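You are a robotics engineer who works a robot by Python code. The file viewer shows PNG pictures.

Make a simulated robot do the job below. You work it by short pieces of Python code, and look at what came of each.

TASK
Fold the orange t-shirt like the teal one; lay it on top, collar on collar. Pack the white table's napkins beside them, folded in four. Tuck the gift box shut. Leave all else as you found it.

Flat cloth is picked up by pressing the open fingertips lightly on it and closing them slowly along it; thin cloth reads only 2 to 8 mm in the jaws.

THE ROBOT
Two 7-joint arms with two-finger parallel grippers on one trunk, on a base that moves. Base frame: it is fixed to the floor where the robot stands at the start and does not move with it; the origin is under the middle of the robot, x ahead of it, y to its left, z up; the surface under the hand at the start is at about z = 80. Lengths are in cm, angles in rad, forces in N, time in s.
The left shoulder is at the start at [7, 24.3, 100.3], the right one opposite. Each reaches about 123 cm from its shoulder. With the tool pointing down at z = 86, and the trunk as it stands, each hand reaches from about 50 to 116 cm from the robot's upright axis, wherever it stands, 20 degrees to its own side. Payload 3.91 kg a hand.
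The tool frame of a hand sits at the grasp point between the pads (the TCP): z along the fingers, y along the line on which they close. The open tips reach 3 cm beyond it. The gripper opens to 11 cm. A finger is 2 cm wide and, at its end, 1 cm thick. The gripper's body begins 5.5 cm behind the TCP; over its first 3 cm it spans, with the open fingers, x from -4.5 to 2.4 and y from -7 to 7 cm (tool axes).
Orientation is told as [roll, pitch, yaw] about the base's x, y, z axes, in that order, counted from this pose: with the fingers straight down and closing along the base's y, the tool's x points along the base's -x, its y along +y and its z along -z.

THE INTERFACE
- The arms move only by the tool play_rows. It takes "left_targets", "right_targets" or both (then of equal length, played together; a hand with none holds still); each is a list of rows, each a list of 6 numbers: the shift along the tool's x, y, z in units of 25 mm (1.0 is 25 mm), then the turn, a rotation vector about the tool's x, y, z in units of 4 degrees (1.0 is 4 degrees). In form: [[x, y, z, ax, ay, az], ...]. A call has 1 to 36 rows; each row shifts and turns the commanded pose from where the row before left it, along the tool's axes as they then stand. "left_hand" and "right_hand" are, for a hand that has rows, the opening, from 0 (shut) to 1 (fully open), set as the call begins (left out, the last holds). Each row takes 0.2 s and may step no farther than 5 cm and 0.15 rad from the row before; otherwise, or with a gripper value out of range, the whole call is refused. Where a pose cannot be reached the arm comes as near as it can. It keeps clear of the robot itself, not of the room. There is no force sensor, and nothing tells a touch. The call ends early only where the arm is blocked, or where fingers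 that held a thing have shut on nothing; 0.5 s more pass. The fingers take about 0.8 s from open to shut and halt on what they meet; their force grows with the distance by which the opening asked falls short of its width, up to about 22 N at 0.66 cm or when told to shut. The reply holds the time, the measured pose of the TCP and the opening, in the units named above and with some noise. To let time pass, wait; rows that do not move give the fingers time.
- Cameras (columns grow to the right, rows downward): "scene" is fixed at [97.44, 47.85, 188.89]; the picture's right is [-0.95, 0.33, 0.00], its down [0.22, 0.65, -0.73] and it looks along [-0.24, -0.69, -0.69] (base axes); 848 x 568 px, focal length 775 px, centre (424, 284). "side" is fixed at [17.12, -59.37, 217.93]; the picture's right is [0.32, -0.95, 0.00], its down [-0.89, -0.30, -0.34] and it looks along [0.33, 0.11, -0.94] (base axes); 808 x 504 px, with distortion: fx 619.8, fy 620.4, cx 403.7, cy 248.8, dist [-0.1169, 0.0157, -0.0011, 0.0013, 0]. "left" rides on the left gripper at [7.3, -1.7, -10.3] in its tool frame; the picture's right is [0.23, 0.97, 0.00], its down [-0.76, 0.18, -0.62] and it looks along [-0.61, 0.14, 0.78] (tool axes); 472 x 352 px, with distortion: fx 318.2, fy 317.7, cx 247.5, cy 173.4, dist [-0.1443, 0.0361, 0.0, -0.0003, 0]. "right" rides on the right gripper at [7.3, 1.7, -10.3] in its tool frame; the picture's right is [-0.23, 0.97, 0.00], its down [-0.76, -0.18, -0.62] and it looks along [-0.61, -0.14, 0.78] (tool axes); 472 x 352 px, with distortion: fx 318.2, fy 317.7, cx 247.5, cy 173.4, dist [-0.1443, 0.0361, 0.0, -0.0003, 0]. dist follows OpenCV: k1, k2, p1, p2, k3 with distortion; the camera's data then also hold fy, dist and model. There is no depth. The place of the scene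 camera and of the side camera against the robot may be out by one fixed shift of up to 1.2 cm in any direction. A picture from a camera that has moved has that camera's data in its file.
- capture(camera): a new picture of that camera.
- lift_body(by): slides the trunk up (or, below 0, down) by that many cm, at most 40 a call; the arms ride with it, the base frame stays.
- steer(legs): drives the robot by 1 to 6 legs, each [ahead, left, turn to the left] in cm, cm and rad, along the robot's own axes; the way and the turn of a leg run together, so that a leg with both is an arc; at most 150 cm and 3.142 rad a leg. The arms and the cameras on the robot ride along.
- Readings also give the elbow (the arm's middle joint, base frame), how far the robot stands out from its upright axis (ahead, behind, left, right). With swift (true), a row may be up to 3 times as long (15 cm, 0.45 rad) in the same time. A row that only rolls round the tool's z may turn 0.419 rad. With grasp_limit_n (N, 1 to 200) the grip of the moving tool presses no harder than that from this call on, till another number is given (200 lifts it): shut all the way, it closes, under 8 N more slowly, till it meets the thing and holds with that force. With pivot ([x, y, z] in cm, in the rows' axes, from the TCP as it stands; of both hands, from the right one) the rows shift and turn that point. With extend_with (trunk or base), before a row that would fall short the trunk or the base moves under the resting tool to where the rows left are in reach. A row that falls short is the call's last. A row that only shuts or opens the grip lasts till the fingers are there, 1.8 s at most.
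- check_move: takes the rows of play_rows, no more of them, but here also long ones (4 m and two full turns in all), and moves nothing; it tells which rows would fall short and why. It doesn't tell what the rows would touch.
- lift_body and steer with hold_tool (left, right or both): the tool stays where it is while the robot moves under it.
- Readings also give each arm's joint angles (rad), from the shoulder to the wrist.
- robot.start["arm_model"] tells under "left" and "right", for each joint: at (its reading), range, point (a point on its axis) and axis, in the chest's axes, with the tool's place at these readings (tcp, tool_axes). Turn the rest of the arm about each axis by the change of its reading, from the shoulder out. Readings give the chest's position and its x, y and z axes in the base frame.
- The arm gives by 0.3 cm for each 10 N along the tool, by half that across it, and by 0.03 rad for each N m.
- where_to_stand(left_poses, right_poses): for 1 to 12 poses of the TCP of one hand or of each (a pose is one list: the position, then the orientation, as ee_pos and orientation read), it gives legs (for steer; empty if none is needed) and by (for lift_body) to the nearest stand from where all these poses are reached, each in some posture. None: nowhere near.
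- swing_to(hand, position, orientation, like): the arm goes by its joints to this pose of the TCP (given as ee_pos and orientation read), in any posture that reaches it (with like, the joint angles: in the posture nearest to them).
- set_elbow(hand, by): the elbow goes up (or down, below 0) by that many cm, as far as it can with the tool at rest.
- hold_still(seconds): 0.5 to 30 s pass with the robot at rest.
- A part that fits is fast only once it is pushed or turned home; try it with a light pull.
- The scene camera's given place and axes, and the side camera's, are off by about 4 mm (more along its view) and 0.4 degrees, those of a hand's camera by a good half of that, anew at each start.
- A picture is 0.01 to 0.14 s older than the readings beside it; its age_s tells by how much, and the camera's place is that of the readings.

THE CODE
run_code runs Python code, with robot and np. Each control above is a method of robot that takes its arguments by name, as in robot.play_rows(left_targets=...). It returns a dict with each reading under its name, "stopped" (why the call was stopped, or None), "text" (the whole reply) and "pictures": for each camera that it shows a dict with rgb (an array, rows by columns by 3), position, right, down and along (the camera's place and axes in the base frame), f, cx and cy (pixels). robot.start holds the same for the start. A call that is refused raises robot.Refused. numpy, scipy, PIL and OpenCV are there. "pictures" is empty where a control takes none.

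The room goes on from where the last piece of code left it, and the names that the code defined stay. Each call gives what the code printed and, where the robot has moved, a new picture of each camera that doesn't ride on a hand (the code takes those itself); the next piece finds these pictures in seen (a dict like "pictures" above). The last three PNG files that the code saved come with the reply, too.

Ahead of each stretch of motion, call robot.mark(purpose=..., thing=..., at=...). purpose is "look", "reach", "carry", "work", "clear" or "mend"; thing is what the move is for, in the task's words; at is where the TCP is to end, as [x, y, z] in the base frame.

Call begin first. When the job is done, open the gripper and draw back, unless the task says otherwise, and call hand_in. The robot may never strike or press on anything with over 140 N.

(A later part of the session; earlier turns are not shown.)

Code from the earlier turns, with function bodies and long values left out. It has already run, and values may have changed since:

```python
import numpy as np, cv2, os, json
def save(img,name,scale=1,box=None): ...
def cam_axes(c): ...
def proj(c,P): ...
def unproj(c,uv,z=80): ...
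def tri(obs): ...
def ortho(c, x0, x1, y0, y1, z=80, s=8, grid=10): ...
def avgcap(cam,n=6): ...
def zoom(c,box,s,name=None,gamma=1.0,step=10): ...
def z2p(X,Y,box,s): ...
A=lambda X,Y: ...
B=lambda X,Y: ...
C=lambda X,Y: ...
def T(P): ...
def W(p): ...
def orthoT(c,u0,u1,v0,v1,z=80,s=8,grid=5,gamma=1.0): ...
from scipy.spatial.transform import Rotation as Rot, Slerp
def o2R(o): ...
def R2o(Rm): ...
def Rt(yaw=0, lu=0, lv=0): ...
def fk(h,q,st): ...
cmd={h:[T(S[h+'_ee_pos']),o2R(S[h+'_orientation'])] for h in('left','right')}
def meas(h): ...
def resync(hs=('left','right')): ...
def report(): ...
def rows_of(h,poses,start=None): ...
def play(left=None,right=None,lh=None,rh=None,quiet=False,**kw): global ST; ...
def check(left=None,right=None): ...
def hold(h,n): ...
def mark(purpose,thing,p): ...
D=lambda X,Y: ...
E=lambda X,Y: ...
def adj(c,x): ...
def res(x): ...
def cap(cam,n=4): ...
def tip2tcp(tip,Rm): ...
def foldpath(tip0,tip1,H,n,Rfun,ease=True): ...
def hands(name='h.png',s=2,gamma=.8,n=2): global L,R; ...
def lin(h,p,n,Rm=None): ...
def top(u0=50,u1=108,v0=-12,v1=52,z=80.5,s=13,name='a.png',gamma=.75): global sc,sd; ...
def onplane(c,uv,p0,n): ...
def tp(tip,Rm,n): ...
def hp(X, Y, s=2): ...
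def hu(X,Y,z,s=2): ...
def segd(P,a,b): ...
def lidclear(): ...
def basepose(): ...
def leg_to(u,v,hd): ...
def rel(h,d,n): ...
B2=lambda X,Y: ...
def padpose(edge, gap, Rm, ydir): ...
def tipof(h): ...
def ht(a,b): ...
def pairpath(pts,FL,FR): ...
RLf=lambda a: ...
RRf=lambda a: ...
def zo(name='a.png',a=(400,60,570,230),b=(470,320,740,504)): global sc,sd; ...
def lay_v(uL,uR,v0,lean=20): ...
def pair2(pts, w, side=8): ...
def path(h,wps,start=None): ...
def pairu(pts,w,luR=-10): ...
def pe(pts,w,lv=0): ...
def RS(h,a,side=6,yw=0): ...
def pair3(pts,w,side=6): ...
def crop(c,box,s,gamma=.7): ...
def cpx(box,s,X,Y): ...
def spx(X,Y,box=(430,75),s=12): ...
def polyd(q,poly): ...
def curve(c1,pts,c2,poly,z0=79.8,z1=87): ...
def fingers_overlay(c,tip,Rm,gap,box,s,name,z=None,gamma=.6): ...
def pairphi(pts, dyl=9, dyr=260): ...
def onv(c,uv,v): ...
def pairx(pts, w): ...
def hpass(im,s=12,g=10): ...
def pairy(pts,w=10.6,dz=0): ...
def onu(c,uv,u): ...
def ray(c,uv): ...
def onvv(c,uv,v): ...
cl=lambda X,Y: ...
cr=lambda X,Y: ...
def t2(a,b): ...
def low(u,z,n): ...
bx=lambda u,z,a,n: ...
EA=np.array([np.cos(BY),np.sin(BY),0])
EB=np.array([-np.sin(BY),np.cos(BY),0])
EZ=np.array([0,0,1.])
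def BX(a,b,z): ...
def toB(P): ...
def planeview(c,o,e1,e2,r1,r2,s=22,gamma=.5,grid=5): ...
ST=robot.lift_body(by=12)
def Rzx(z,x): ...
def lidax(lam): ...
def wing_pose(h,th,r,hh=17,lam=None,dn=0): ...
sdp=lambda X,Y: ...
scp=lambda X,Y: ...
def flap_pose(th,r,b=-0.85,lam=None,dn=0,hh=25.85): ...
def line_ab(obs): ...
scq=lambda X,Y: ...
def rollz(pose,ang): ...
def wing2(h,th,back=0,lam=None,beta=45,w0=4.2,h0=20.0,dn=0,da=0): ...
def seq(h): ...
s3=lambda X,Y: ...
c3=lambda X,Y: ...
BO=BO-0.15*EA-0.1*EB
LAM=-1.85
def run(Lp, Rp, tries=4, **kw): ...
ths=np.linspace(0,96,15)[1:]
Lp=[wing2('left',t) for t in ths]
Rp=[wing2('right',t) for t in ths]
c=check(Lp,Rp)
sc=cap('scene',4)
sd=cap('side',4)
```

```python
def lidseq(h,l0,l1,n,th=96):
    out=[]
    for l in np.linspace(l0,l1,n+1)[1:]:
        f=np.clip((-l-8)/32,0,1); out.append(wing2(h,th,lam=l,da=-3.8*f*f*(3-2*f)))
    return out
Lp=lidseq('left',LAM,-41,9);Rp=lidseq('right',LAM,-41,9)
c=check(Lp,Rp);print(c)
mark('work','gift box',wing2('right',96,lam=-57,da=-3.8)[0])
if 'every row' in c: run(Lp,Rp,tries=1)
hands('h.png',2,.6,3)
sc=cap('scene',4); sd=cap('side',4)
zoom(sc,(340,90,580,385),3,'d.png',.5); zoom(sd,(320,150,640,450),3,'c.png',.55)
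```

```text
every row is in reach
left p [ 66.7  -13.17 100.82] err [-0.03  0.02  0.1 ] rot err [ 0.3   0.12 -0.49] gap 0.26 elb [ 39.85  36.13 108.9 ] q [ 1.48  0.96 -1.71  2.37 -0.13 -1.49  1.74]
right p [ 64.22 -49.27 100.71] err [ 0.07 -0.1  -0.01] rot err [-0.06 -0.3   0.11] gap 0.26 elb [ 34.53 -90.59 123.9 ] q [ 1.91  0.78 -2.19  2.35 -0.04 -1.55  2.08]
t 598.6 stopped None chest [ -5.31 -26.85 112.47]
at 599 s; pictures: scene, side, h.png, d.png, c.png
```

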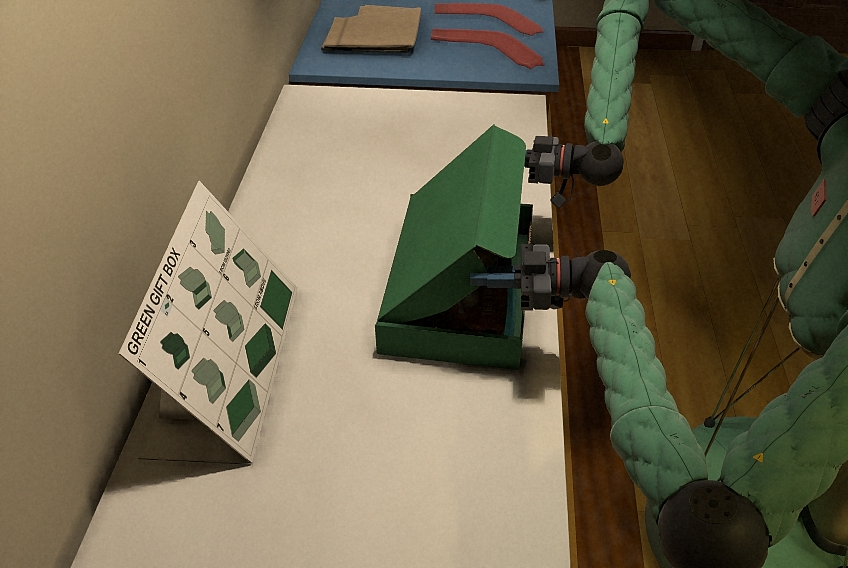

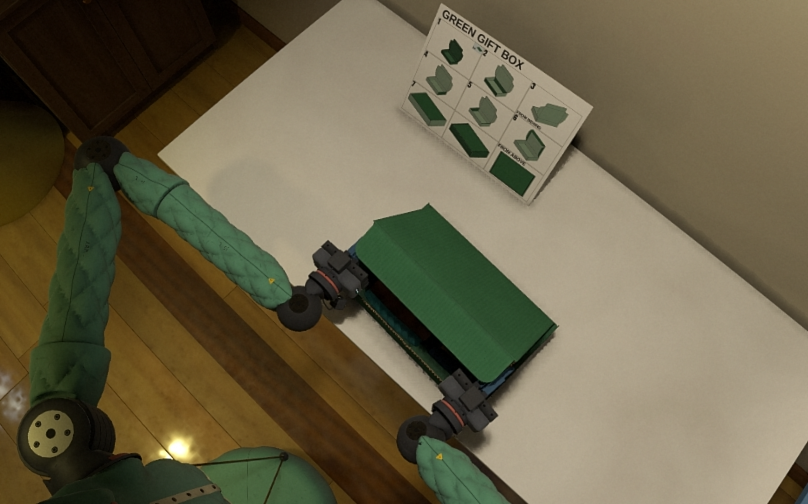

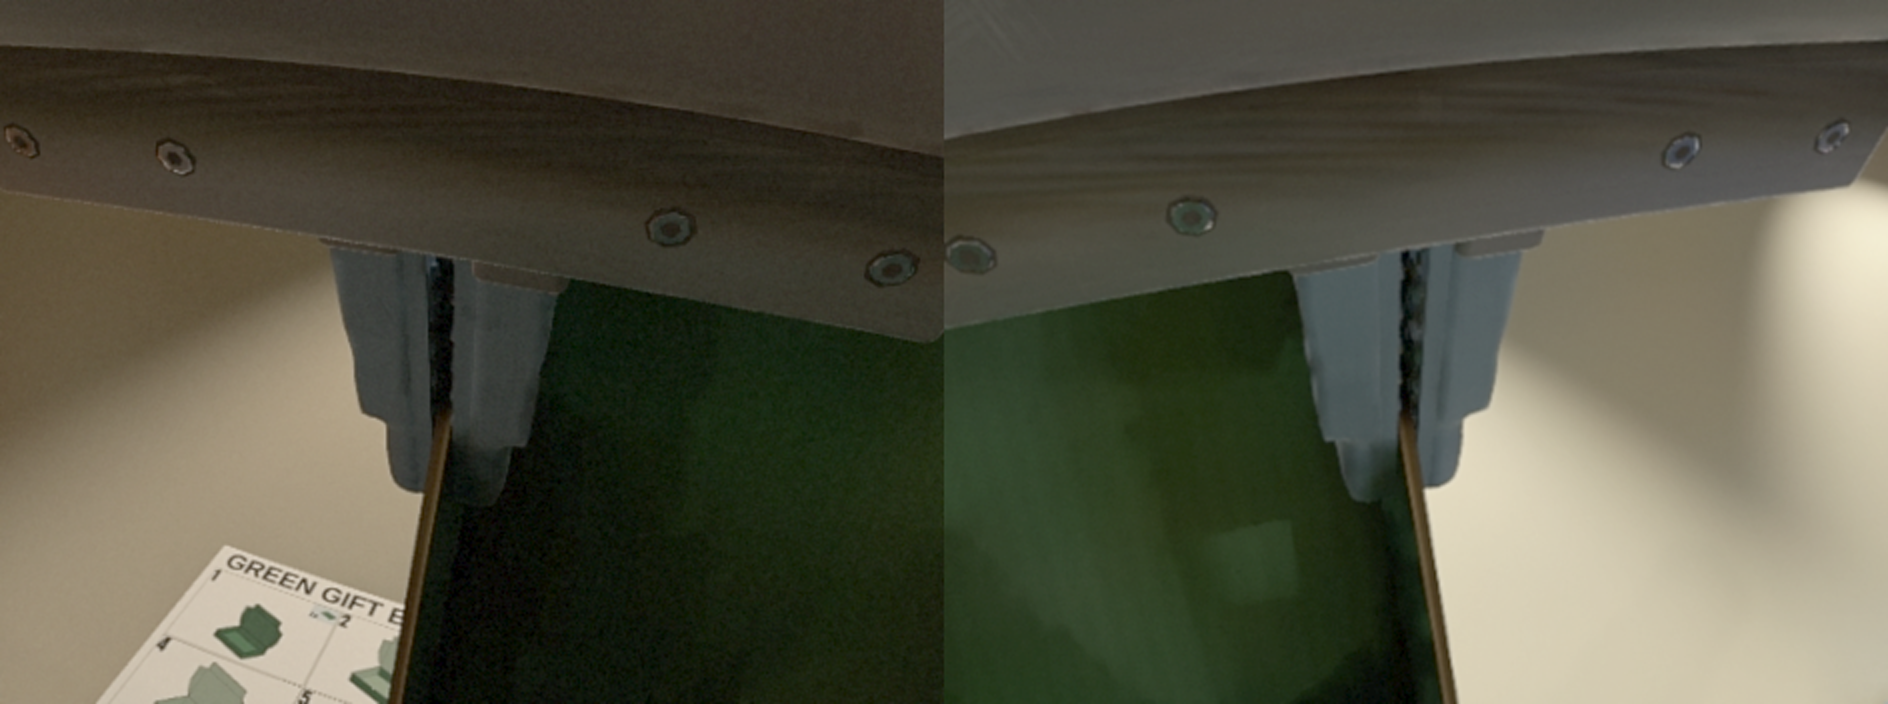

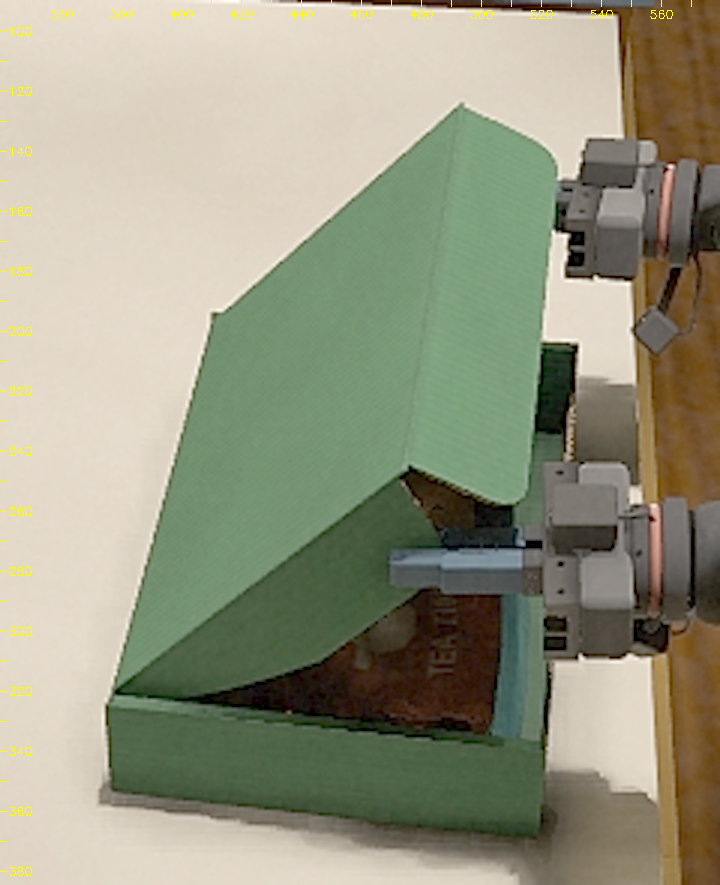

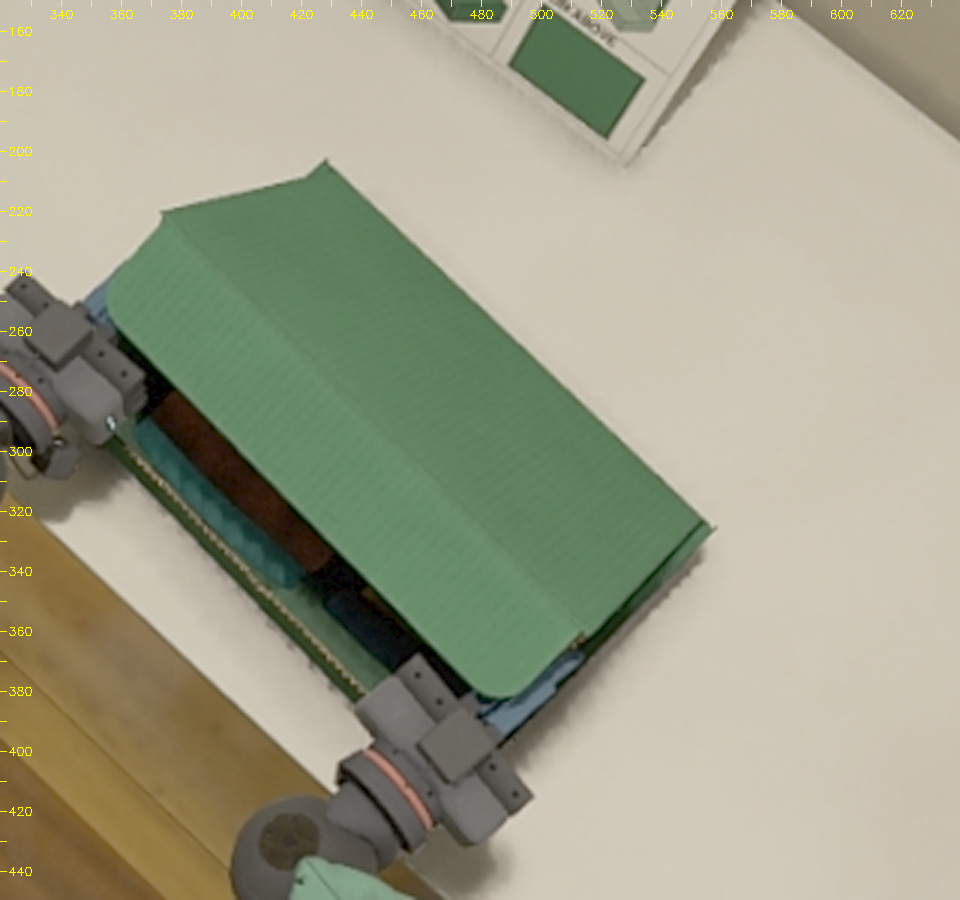

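```python
Lp=lidseq('left',-41,-57,5);Rp=lidseq('right',-41,-57,5)
c=check(Lp,Rp);print(c)
if 'every row' in c: run(Lp,Rp,tries=1)
hands('h.png',2,.6,3)
sc=cap('scene',6); sd=cap('side',6)
zoom(sc,(350,130,600,385),4,'d.png',.5); zoom(sd,(300,180,600,470),4,'c.png',.55)
```

```text
every row is in reach
left p [ 64.08 -12.98  94.99] err [0.02 0.02 0.02] rot err [ 0.45 -0.02 -0.46] gap 0.26 elb [ 39.72  35.43 103.9 ] q [ 1.35  0.94 -1.83  2.33 -0.63 -1.58  1.87]
right p [ 61.59 -49.09  94.91] err [ 0.12 -0.11 -0.06] rot err [-0.01 -0.37 -0.04] gap 0.26 elb [ 34.97 -91.82 111.  ] q [ 1.58  0.81 -2.09  2.31 -0.55 -1.71  2.02]
t 600.2 stopped None chest [ -5.32 -26.85 112.53]
at 600 s; pictures: scene, side, h.png, d.png, c.png
```

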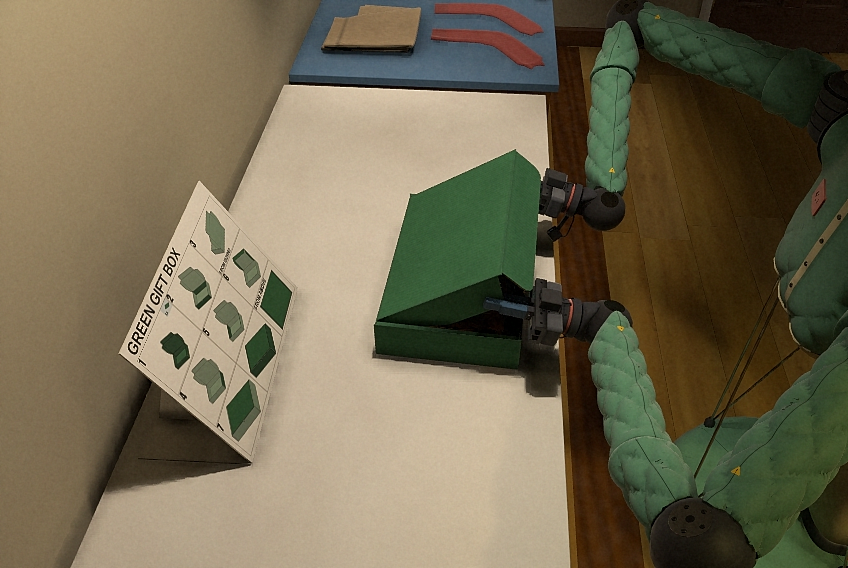

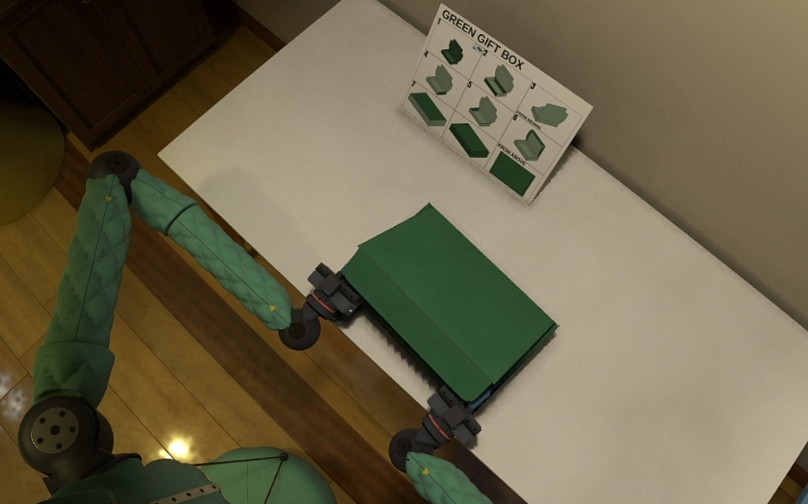

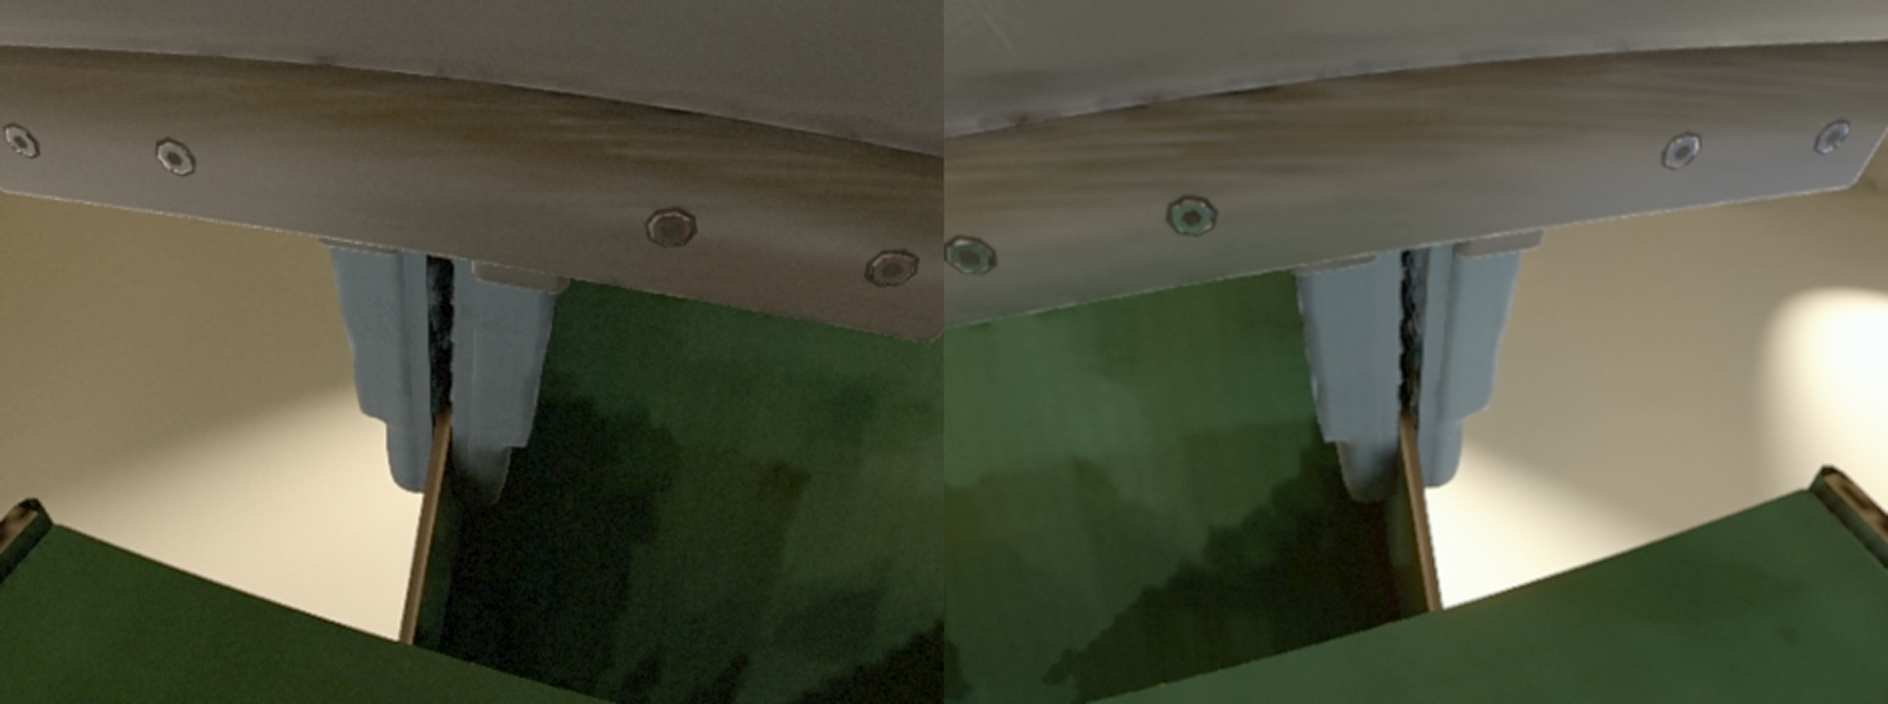

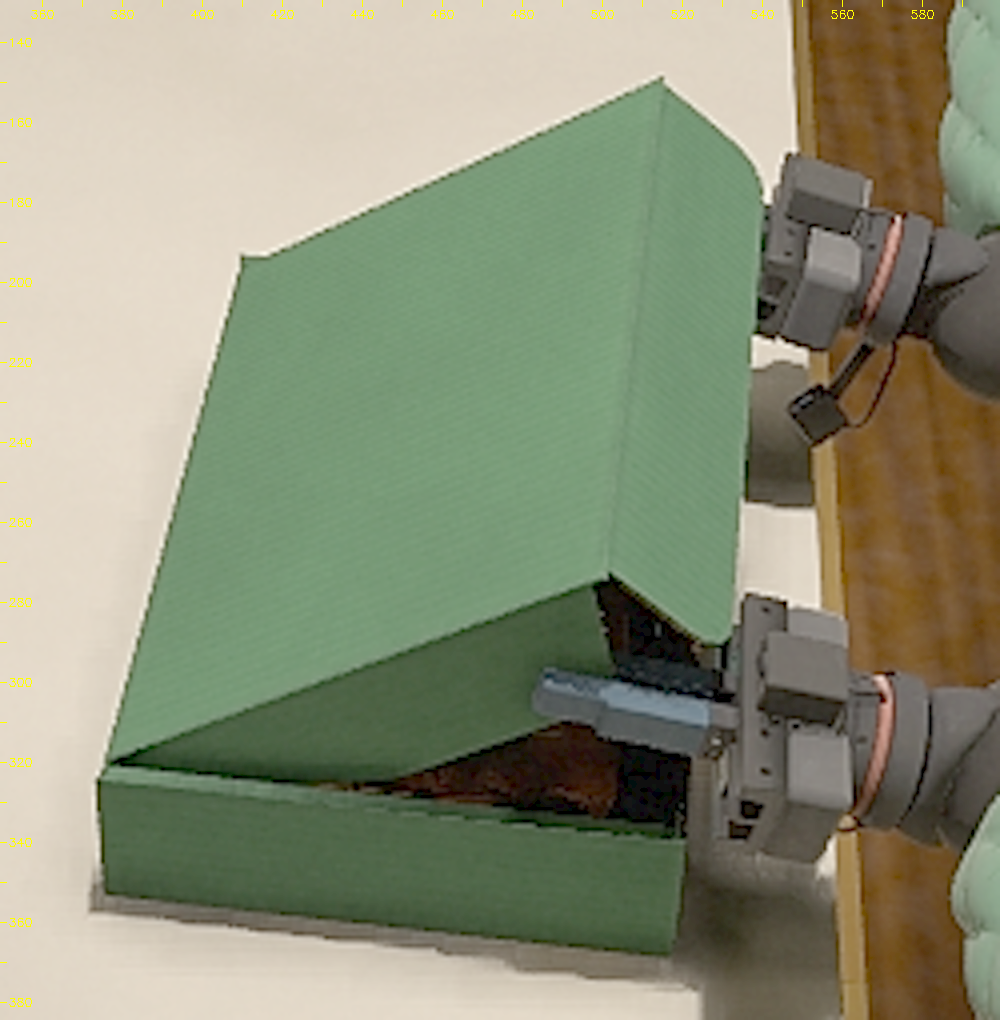

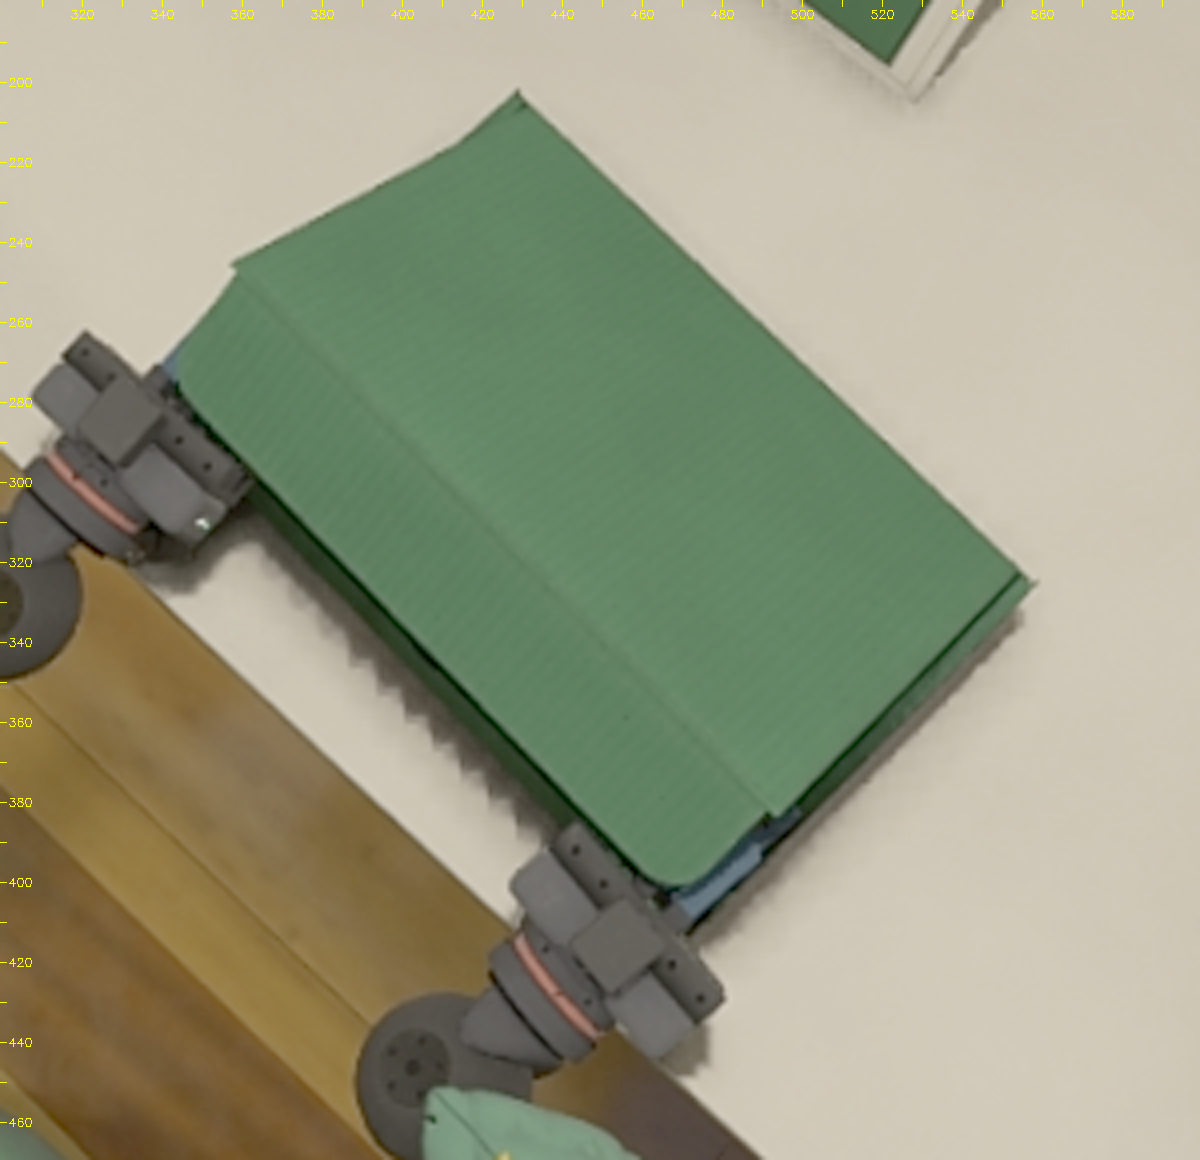

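```python
s4=lambda X,Y:(sd,(300+X/4-.5,180+Y/4-.5)); c4=lambda X,Y:(sc,(350+X/4-.5,130+Y/4-.5))
Q={}
for k,a,b in [('hL',(234,265),(610,575)),('hR',(778,818),(662,80)),('BL',(518,92),(101,772)),('BR',(1036,584),(243,257))]:
    P,r=t2(s4(*a),c4(*b)); Q[k]=P; print(k,P,toB(P),r)
print('FL',toB(onplane(*c4(686,840),BO,EZ)))
BO2=(Q['BL']+Q['BR'])/2; yaw=np.degrees(np.arctan2(*(Q['BL']-Q['BR'])[[0,1]]*[-1,1])); print(BO2,yaw, np.degrees(np.arctan2(*(Q['hL']-Q['hR'])[[0,1]]*[-1,1])))
d=toB((Q['hL']+Q['hR'])/2)-toB(BO2); print(d,np.degrees(np.arctan2(-d[0],d[2])))
for p in [(390,783),(300,785),(562,722),(613,660)]: print(p,toB(onplane(*c4(*p),BX(0,18.1,0),EB)))
save(planeview(sc,BX(0,18.5,0),-EA,EZ,(0,36),(18,-9),36,.45),'c.png')
```

```text
hL [ 64.64 -12.64 102.42] [-25.05  18.44  14.32] [0.15 0.15]
hR [ 62.25 -50.01 102.15] [-24.76 -19.01  14.05] [0.05 0.05]
BL [ 86.39 -13.01  88.36] [-3.33 19.62  0.26] [0.03 0.03]
BR [ 83.86 -52.58  87.97] [ -3.02 -20.03  -0.13] [0.01 0.01]
FL [-29.6   19.48   0.  ]
[ 85.13 -32.79  88.17] -3.6522174582307305 -3.6513627138717415
[-21.73  -0.08  14.11] 56.99518427154248
(390, 783) [-16.23  18.1    0.06]
(300, 785) [-12.14  18.1   -0.72]
(562, 722) [-23.7  18.1   5.1]
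(613, 660) [-25.65  18.1    9.14]
at 600 s; pictures: c.png
```

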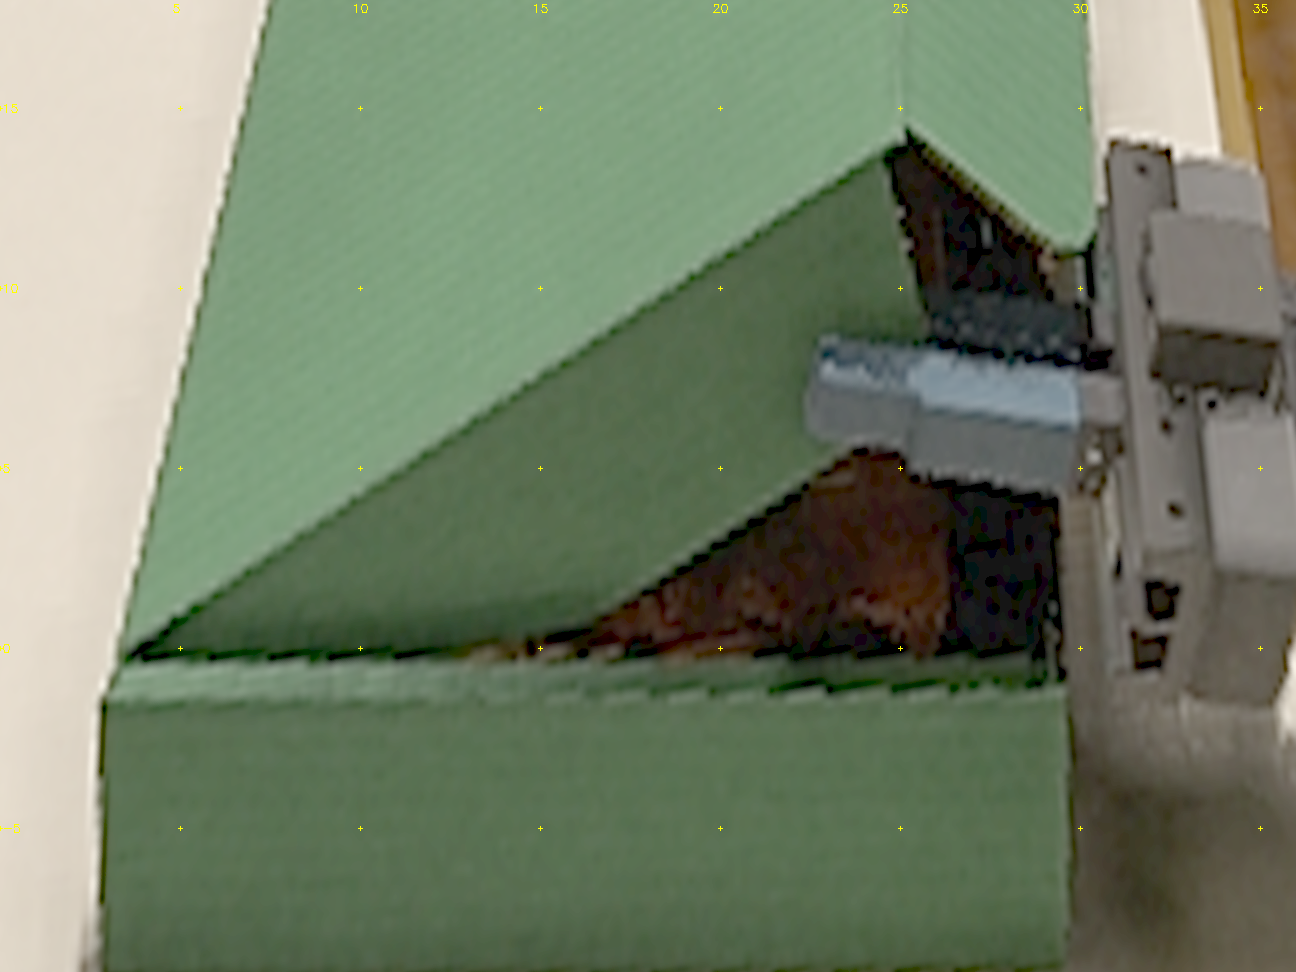

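```python
run(lidseq('left',-57,-60,2),lidseq('right',-57,-60,2),tries=1)
BY=np.radians(-3.65); EA=np.array([np.cos(BY),np.sin(BY),0]); EB=np.array([-np.sin(BY),np.cos(BY),0]); BO=np.array([85.1,-32.75,88.1])
print('tips',toB(tipof('left')),toB(tipof('right')))
def RB0(lean):  # closing along b, camera towards the robot; lean>0: body away from the robot
    l=np.radians(lean); return Rzx(-(np.sin(l)*EA+np.cos(l)*EZ),-np.cos(l)*EA+np.sin(l)*EZ)
def lidpt(phi,h,n,b):
    up,nr=lidax(-phi); return BO+0.15*EZ+h*up+n*nr+b*EB
def press_pose(phi,n=0.15,h=14,b=7,lean=None):
    Rm=RB0(70-phi if lean is None else lean)
    tip=lidpt(phi,h,n,b)-Rm[:,0]*0.9   # the tips' front edge touches
    return tip2tcp(tip,Rm),Rm
t0=toB(tipof('left')); RL0=cmd['left'][1]
Lp=path('left',[tp(BX(t0[0]-5,t0[1]+.4,t0[2]-.1),RL0,3),tp(BX(-26.5,25.5,8),RB0(-95),3),tp(BX(-22,25,17),RB0(-52),6),tp(BX(-14,13,16.5),RB0(-8),6),press_pose(60,2.5)+(4,)])
c=check(Lp,None);print(c)
for p,Rm in Lp: print(np.round(toB(p+3*Rm[:,2]),1),np.round(toB(p+Rm@np.array([7.3,-1.7,-10.3])),1))
```

```text
left p [ 63.71 -12.91  93.89] err [-0.03  0.06  0.07] rot err [ 0.45  0.07 -0.23] gap 0.26 elb [ 39.72  35.2  103.  ] q [ 1.32  0.93 -1.85  2.31 -0.71 -1.6   1.9 ]
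right p [ 61.33 -49.06  93.75] err [ 0.17 -0.1  -0.07] rot err [-0.06 -0.27  0.36] gap 0.26 elb [ 34.84 -91.76 109.1 ] q [ 1.52  0.81 -2.08  2.29 -0.64 -1.72  2.02]
t 601.0 stopped None chest [ -5.31 -26.87 112.64]
tips [-19.69  18.58   6.48] [-19.97 -17.94   6.48]
left hand would fall short: row 7, 8, 9, 10, 11, 12 (row 7: joint 4 at its end (1 is at the shoulder); short by 1.0 cm and 0.087 rad; another posture of the arm reaches the last pose; with extend_with the robot looks for a place from which the rows are in reach)
[-21.3  18.6   6.4] [-32.1  15.5  -3.8]
[-23.3  18.7   6.4] [-34.1  15.6  -3.9]
[-24.7  19.    6.4] [-35.5  15.8  -3.9]
[-25.5  20.8   6.6] [-37.   18.2  -3.2]
[-26.2  23.9   7.2] [-38.3  21.7  -1.9]
[-26.5  25.5   8. ] [-39.1  23.8  -0.4]
[-26.3  25.5   9.1] [-39.8  23.8   2.3]
[-25.7  25.5  10.9] [-40.   23.8   5.9]
[-24.9  25.4  13. ] [-39.7  23.7   9.8]
[-23.9  25.3  15. ] [-39.   23.6  13.7]
[-22.9  25.2  16.5] [-38.1  23.5  17. ]
[-22.  25.  17.] [-37.   23.3  19.4]
[-20.9  24.2  16.9] [-35.5  22.5  21.2]
[-19.6  22.5  16.8] [-33.5  20.8  22.9]
[-18.1  20.1  16.7] [-31.1  18.4  24.6]
[-16.6  17.5  16.6] [-28.5  15.8  26.1]
[-15.2  15.   16.6] [-25.7  13.3  27.5]
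[-14.   13.   16.5] [-23.1  11.3  28.7]
[-12.8  11.3  15.5] [-20.9   9.6  28.4]
[-11.7   9.6  13.3] [-18.7   7.9  26.8]
[-10.7   8.1  10.9] [-16.7   6.4  24.8]
[-10.    7.    9.2] [-14.9   5.3  23.5]
at 601 s; pictures: scene, side
```

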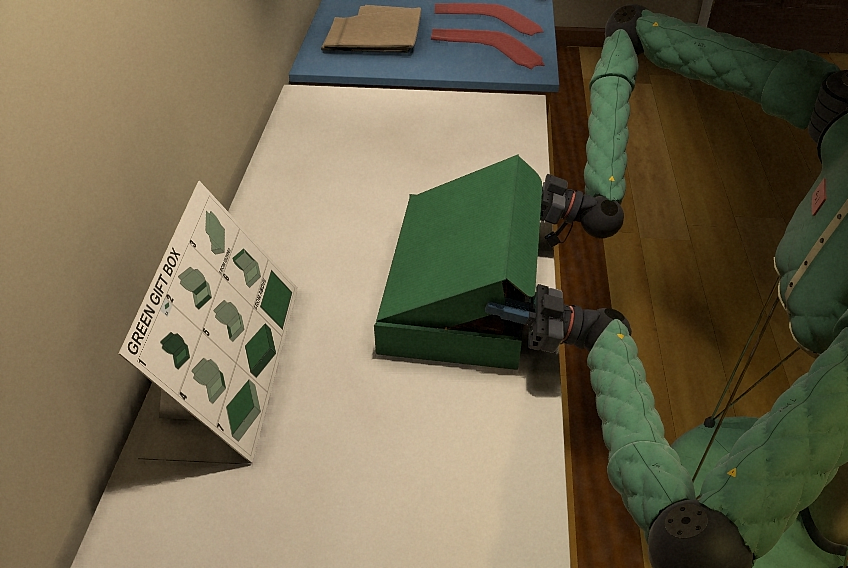

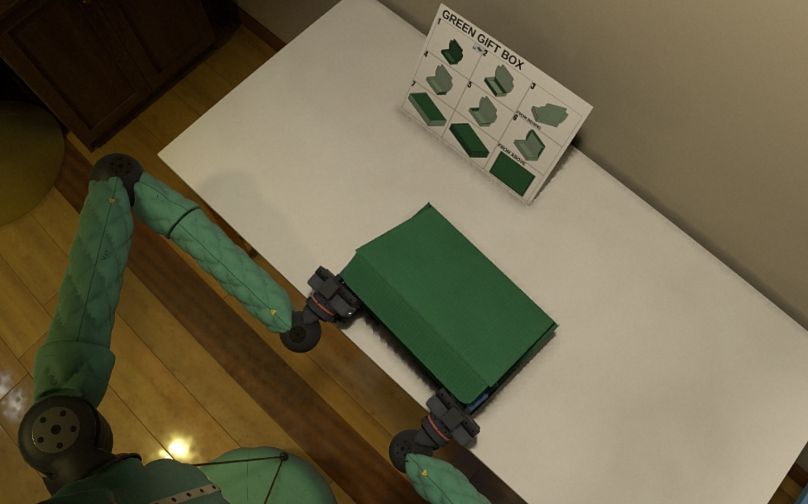

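```python
import inspect
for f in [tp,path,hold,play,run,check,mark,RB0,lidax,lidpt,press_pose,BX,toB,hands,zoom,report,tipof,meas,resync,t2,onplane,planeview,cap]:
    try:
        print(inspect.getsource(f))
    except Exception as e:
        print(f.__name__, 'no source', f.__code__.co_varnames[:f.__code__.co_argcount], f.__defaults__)
report()
zoom('scene',(350,130,600,385),4,'a.png')
zoom('side',(300,180,600,470),3,'b.png')
hands('c.png')
```

```text
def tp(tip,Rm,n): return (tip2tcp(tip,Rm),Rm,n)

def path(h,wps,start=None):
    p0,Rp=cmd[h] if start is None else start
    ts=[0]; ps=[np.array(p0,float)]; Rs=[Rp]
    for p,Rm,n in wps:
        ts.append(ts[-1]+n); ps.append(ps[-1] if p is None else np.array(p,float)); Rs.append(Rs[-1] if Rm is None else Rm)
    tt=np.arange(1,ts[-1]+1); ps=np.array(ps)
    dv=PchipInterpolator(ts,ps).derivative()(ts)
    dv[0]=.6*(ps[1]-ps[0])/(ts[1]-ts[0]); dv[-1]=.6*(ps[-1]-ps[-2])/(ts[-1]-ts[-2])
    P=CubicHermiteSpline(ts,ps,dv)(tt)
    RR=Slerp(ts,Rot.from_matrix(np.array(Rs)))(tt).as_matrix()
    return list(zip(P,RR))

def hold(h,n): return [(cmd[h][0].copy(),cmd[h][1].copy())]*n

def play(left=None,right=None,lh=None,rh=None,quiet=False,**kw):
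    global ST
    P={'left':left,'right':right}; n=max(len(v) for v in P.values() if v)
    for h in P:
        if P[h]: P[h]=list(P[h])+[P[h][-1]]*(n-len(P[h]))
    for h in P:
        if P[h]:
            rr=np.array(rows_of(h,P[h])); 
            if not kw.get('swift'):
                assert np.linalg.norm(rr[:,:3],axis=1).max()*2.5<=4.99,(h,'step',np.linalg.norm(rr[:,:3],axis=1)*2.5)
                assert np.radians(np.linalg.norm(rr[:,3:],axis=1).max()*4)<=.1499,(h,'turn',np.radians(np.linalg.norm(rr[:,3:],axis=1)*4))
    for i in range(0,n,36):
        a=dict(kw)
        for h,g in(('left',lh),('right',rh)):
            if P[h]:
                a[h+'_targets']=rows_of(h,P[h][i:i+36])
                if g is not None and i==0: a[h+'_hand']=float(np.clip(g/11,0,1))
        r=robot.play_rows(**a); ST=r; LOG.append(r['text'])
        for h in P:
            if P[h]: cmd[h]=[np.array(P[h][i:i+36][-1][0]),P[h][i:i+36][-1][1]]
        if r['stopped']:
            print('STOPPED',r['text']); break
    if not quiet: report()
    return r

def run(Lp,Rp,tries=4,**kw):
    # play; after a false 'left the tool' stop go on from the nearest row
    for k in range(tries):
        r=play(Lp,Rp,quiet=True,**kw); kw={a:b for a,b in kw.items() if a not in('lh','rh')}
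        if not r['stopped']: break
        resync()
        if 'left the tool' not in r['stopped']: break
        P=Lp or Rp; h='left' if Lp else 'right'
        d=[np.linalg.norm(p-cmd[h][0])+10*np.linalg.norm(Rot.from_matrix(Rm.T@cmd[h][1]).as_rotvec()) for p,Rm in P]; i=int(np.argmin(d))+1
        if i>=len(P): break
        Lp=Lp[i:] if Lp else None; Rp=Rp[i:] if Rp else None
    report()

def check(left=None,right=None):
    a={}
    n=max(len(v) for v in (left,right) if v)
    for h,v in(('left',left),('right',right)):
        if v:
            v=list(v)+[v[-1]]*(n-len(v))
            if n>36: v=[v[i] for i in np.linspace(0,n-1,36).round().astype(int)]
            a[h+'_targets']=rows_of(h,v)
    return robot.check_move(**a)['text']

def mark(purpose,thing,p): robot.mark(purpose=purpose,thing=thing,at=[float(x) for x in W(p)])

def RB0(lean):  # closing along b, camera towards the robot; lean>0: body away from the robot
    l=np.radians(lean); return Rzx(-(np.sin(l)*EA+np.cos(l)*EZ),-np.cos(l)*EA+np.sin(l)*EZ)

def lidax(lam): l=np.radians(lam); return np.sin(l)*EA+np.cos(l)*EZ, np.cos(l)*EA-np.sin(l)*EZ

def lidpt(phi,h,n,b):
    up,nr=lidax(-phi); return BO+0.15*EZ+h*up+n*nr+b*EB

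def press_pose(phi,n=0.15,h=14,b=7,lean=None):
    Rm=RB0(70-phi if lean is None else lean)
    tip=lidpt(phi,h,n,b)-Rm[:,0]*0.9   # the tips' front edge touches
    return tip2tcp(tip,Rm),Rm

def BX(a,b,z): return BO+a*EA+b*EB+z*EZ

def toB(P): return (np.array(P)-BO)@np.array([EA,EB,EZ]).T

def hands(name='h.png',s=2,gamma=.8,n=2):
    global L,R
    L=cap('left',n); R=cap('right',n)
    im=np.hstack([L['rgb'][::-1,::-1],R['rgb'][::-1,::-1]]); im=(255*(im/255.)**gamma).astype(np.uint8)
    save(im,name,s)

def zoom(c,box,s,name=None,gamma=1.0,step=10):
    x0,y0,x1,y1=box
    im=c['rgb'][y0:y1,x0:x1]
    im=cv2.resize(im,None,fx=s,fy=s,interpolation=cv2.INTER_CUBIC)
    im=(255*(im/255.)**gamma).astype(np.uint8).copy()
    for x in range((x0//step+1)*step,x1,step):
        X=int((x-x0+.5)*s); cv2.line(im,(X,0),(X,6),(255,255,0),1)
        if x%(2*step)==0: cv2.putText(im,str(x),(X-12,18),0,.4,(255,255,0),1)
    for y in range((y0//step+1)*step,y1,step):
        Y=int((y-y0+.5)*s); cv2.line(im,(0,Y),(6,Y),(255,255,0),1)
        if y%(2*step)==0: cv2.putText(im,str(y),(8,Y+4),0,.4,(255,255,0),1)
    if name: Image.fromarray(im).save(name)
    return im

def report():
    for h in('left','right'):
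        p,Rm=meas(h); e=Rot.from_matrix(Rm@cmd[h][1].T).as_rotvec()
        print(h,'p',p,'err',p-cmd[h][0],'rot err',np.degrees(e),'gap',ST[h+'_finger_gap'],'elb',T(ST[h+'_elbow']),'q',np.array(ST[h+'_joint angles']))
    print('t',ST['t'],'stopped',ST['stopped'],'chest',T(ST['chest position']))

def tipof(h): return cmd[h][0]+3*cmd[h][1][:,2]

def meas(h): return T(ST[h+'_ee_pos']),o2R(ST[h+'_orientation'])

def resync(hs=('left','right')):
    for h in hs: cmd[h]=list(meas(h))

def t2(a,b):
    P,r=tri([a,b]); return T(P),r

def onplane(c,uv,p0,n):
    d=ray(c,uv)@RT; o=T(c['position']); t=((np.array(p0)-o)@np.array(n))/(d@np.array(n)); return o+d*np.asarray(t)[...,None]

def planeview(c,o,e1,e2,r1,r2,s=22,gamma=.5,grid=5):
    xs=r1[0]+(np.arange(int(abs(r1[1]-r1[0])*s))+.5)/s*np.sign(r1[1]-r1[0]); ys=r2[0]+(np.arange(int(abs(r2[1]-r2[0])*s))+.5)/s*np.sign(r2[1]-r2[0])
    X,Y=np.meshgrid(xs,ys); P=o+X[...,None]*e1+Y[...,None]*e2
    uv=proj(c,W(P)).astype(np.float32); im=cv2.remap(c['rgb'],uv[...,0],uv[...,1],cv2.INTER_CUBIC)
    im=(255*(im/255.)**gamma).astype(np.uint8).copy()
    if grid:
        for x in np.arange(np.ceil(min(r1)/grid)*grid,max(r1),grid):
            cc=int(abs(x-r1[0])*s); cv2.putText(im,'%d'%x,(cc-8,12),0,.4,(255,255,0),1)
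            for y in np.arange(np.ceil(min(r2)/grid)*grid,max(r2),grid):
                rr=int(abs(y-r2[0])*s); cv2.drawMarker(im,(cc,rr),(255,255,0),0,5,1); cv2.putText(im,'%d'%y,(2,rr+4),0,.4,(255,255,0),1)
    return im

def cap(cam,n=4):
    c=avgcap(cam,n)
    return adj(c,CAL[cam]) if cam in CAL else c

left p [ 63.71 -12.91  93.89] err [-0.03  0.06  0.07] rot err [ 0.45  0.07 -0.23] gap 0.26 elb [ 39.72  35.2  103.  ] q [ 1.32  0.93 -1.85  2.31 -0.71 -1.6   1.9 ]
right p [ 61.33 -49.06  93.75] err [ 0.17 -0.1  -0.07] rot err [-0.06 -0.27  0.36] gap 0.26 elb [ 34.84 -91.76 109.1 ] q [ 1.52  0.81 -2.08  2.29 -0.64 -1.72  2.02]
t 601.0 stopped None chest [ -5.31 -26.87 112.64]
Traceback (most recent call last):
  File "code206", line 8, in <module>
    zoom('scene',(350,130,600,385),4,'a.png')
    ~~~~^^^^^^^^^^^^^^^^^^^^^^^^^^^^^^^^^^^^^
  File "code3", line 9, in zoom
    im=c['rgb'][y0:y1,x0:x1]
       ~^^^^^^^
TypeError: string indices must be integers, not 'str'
at 601 s; pictures: none, as the robot has not moved
```

```python
sc=cap('scene'); sd=cap('side')
zoom(sc,(350,130,600,385),4,'a.png')
zoom(sd,(300,180,600,470),3,'b.png')
hands('c.png')
for h in ('left','right'):
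    print(h,toB(tipof(h)), np.array([EA,EB,EZ])@cmd[h][1])
```

```text
left [-19.69  18.58   6.48] [[ 0.26 -0.04  0.96]
 [-0.08  0.99  0.07]
 [-0.96 -0.09  0.26]]
right [-19.97 -17.94   6.48] [[ 0.26  0.06  0.96]
 [ 0.07  0.99 -0.08]
 [-0.96  0.09  0.26]]
at 601 s; pictures: a.png, b.png, c.png
```

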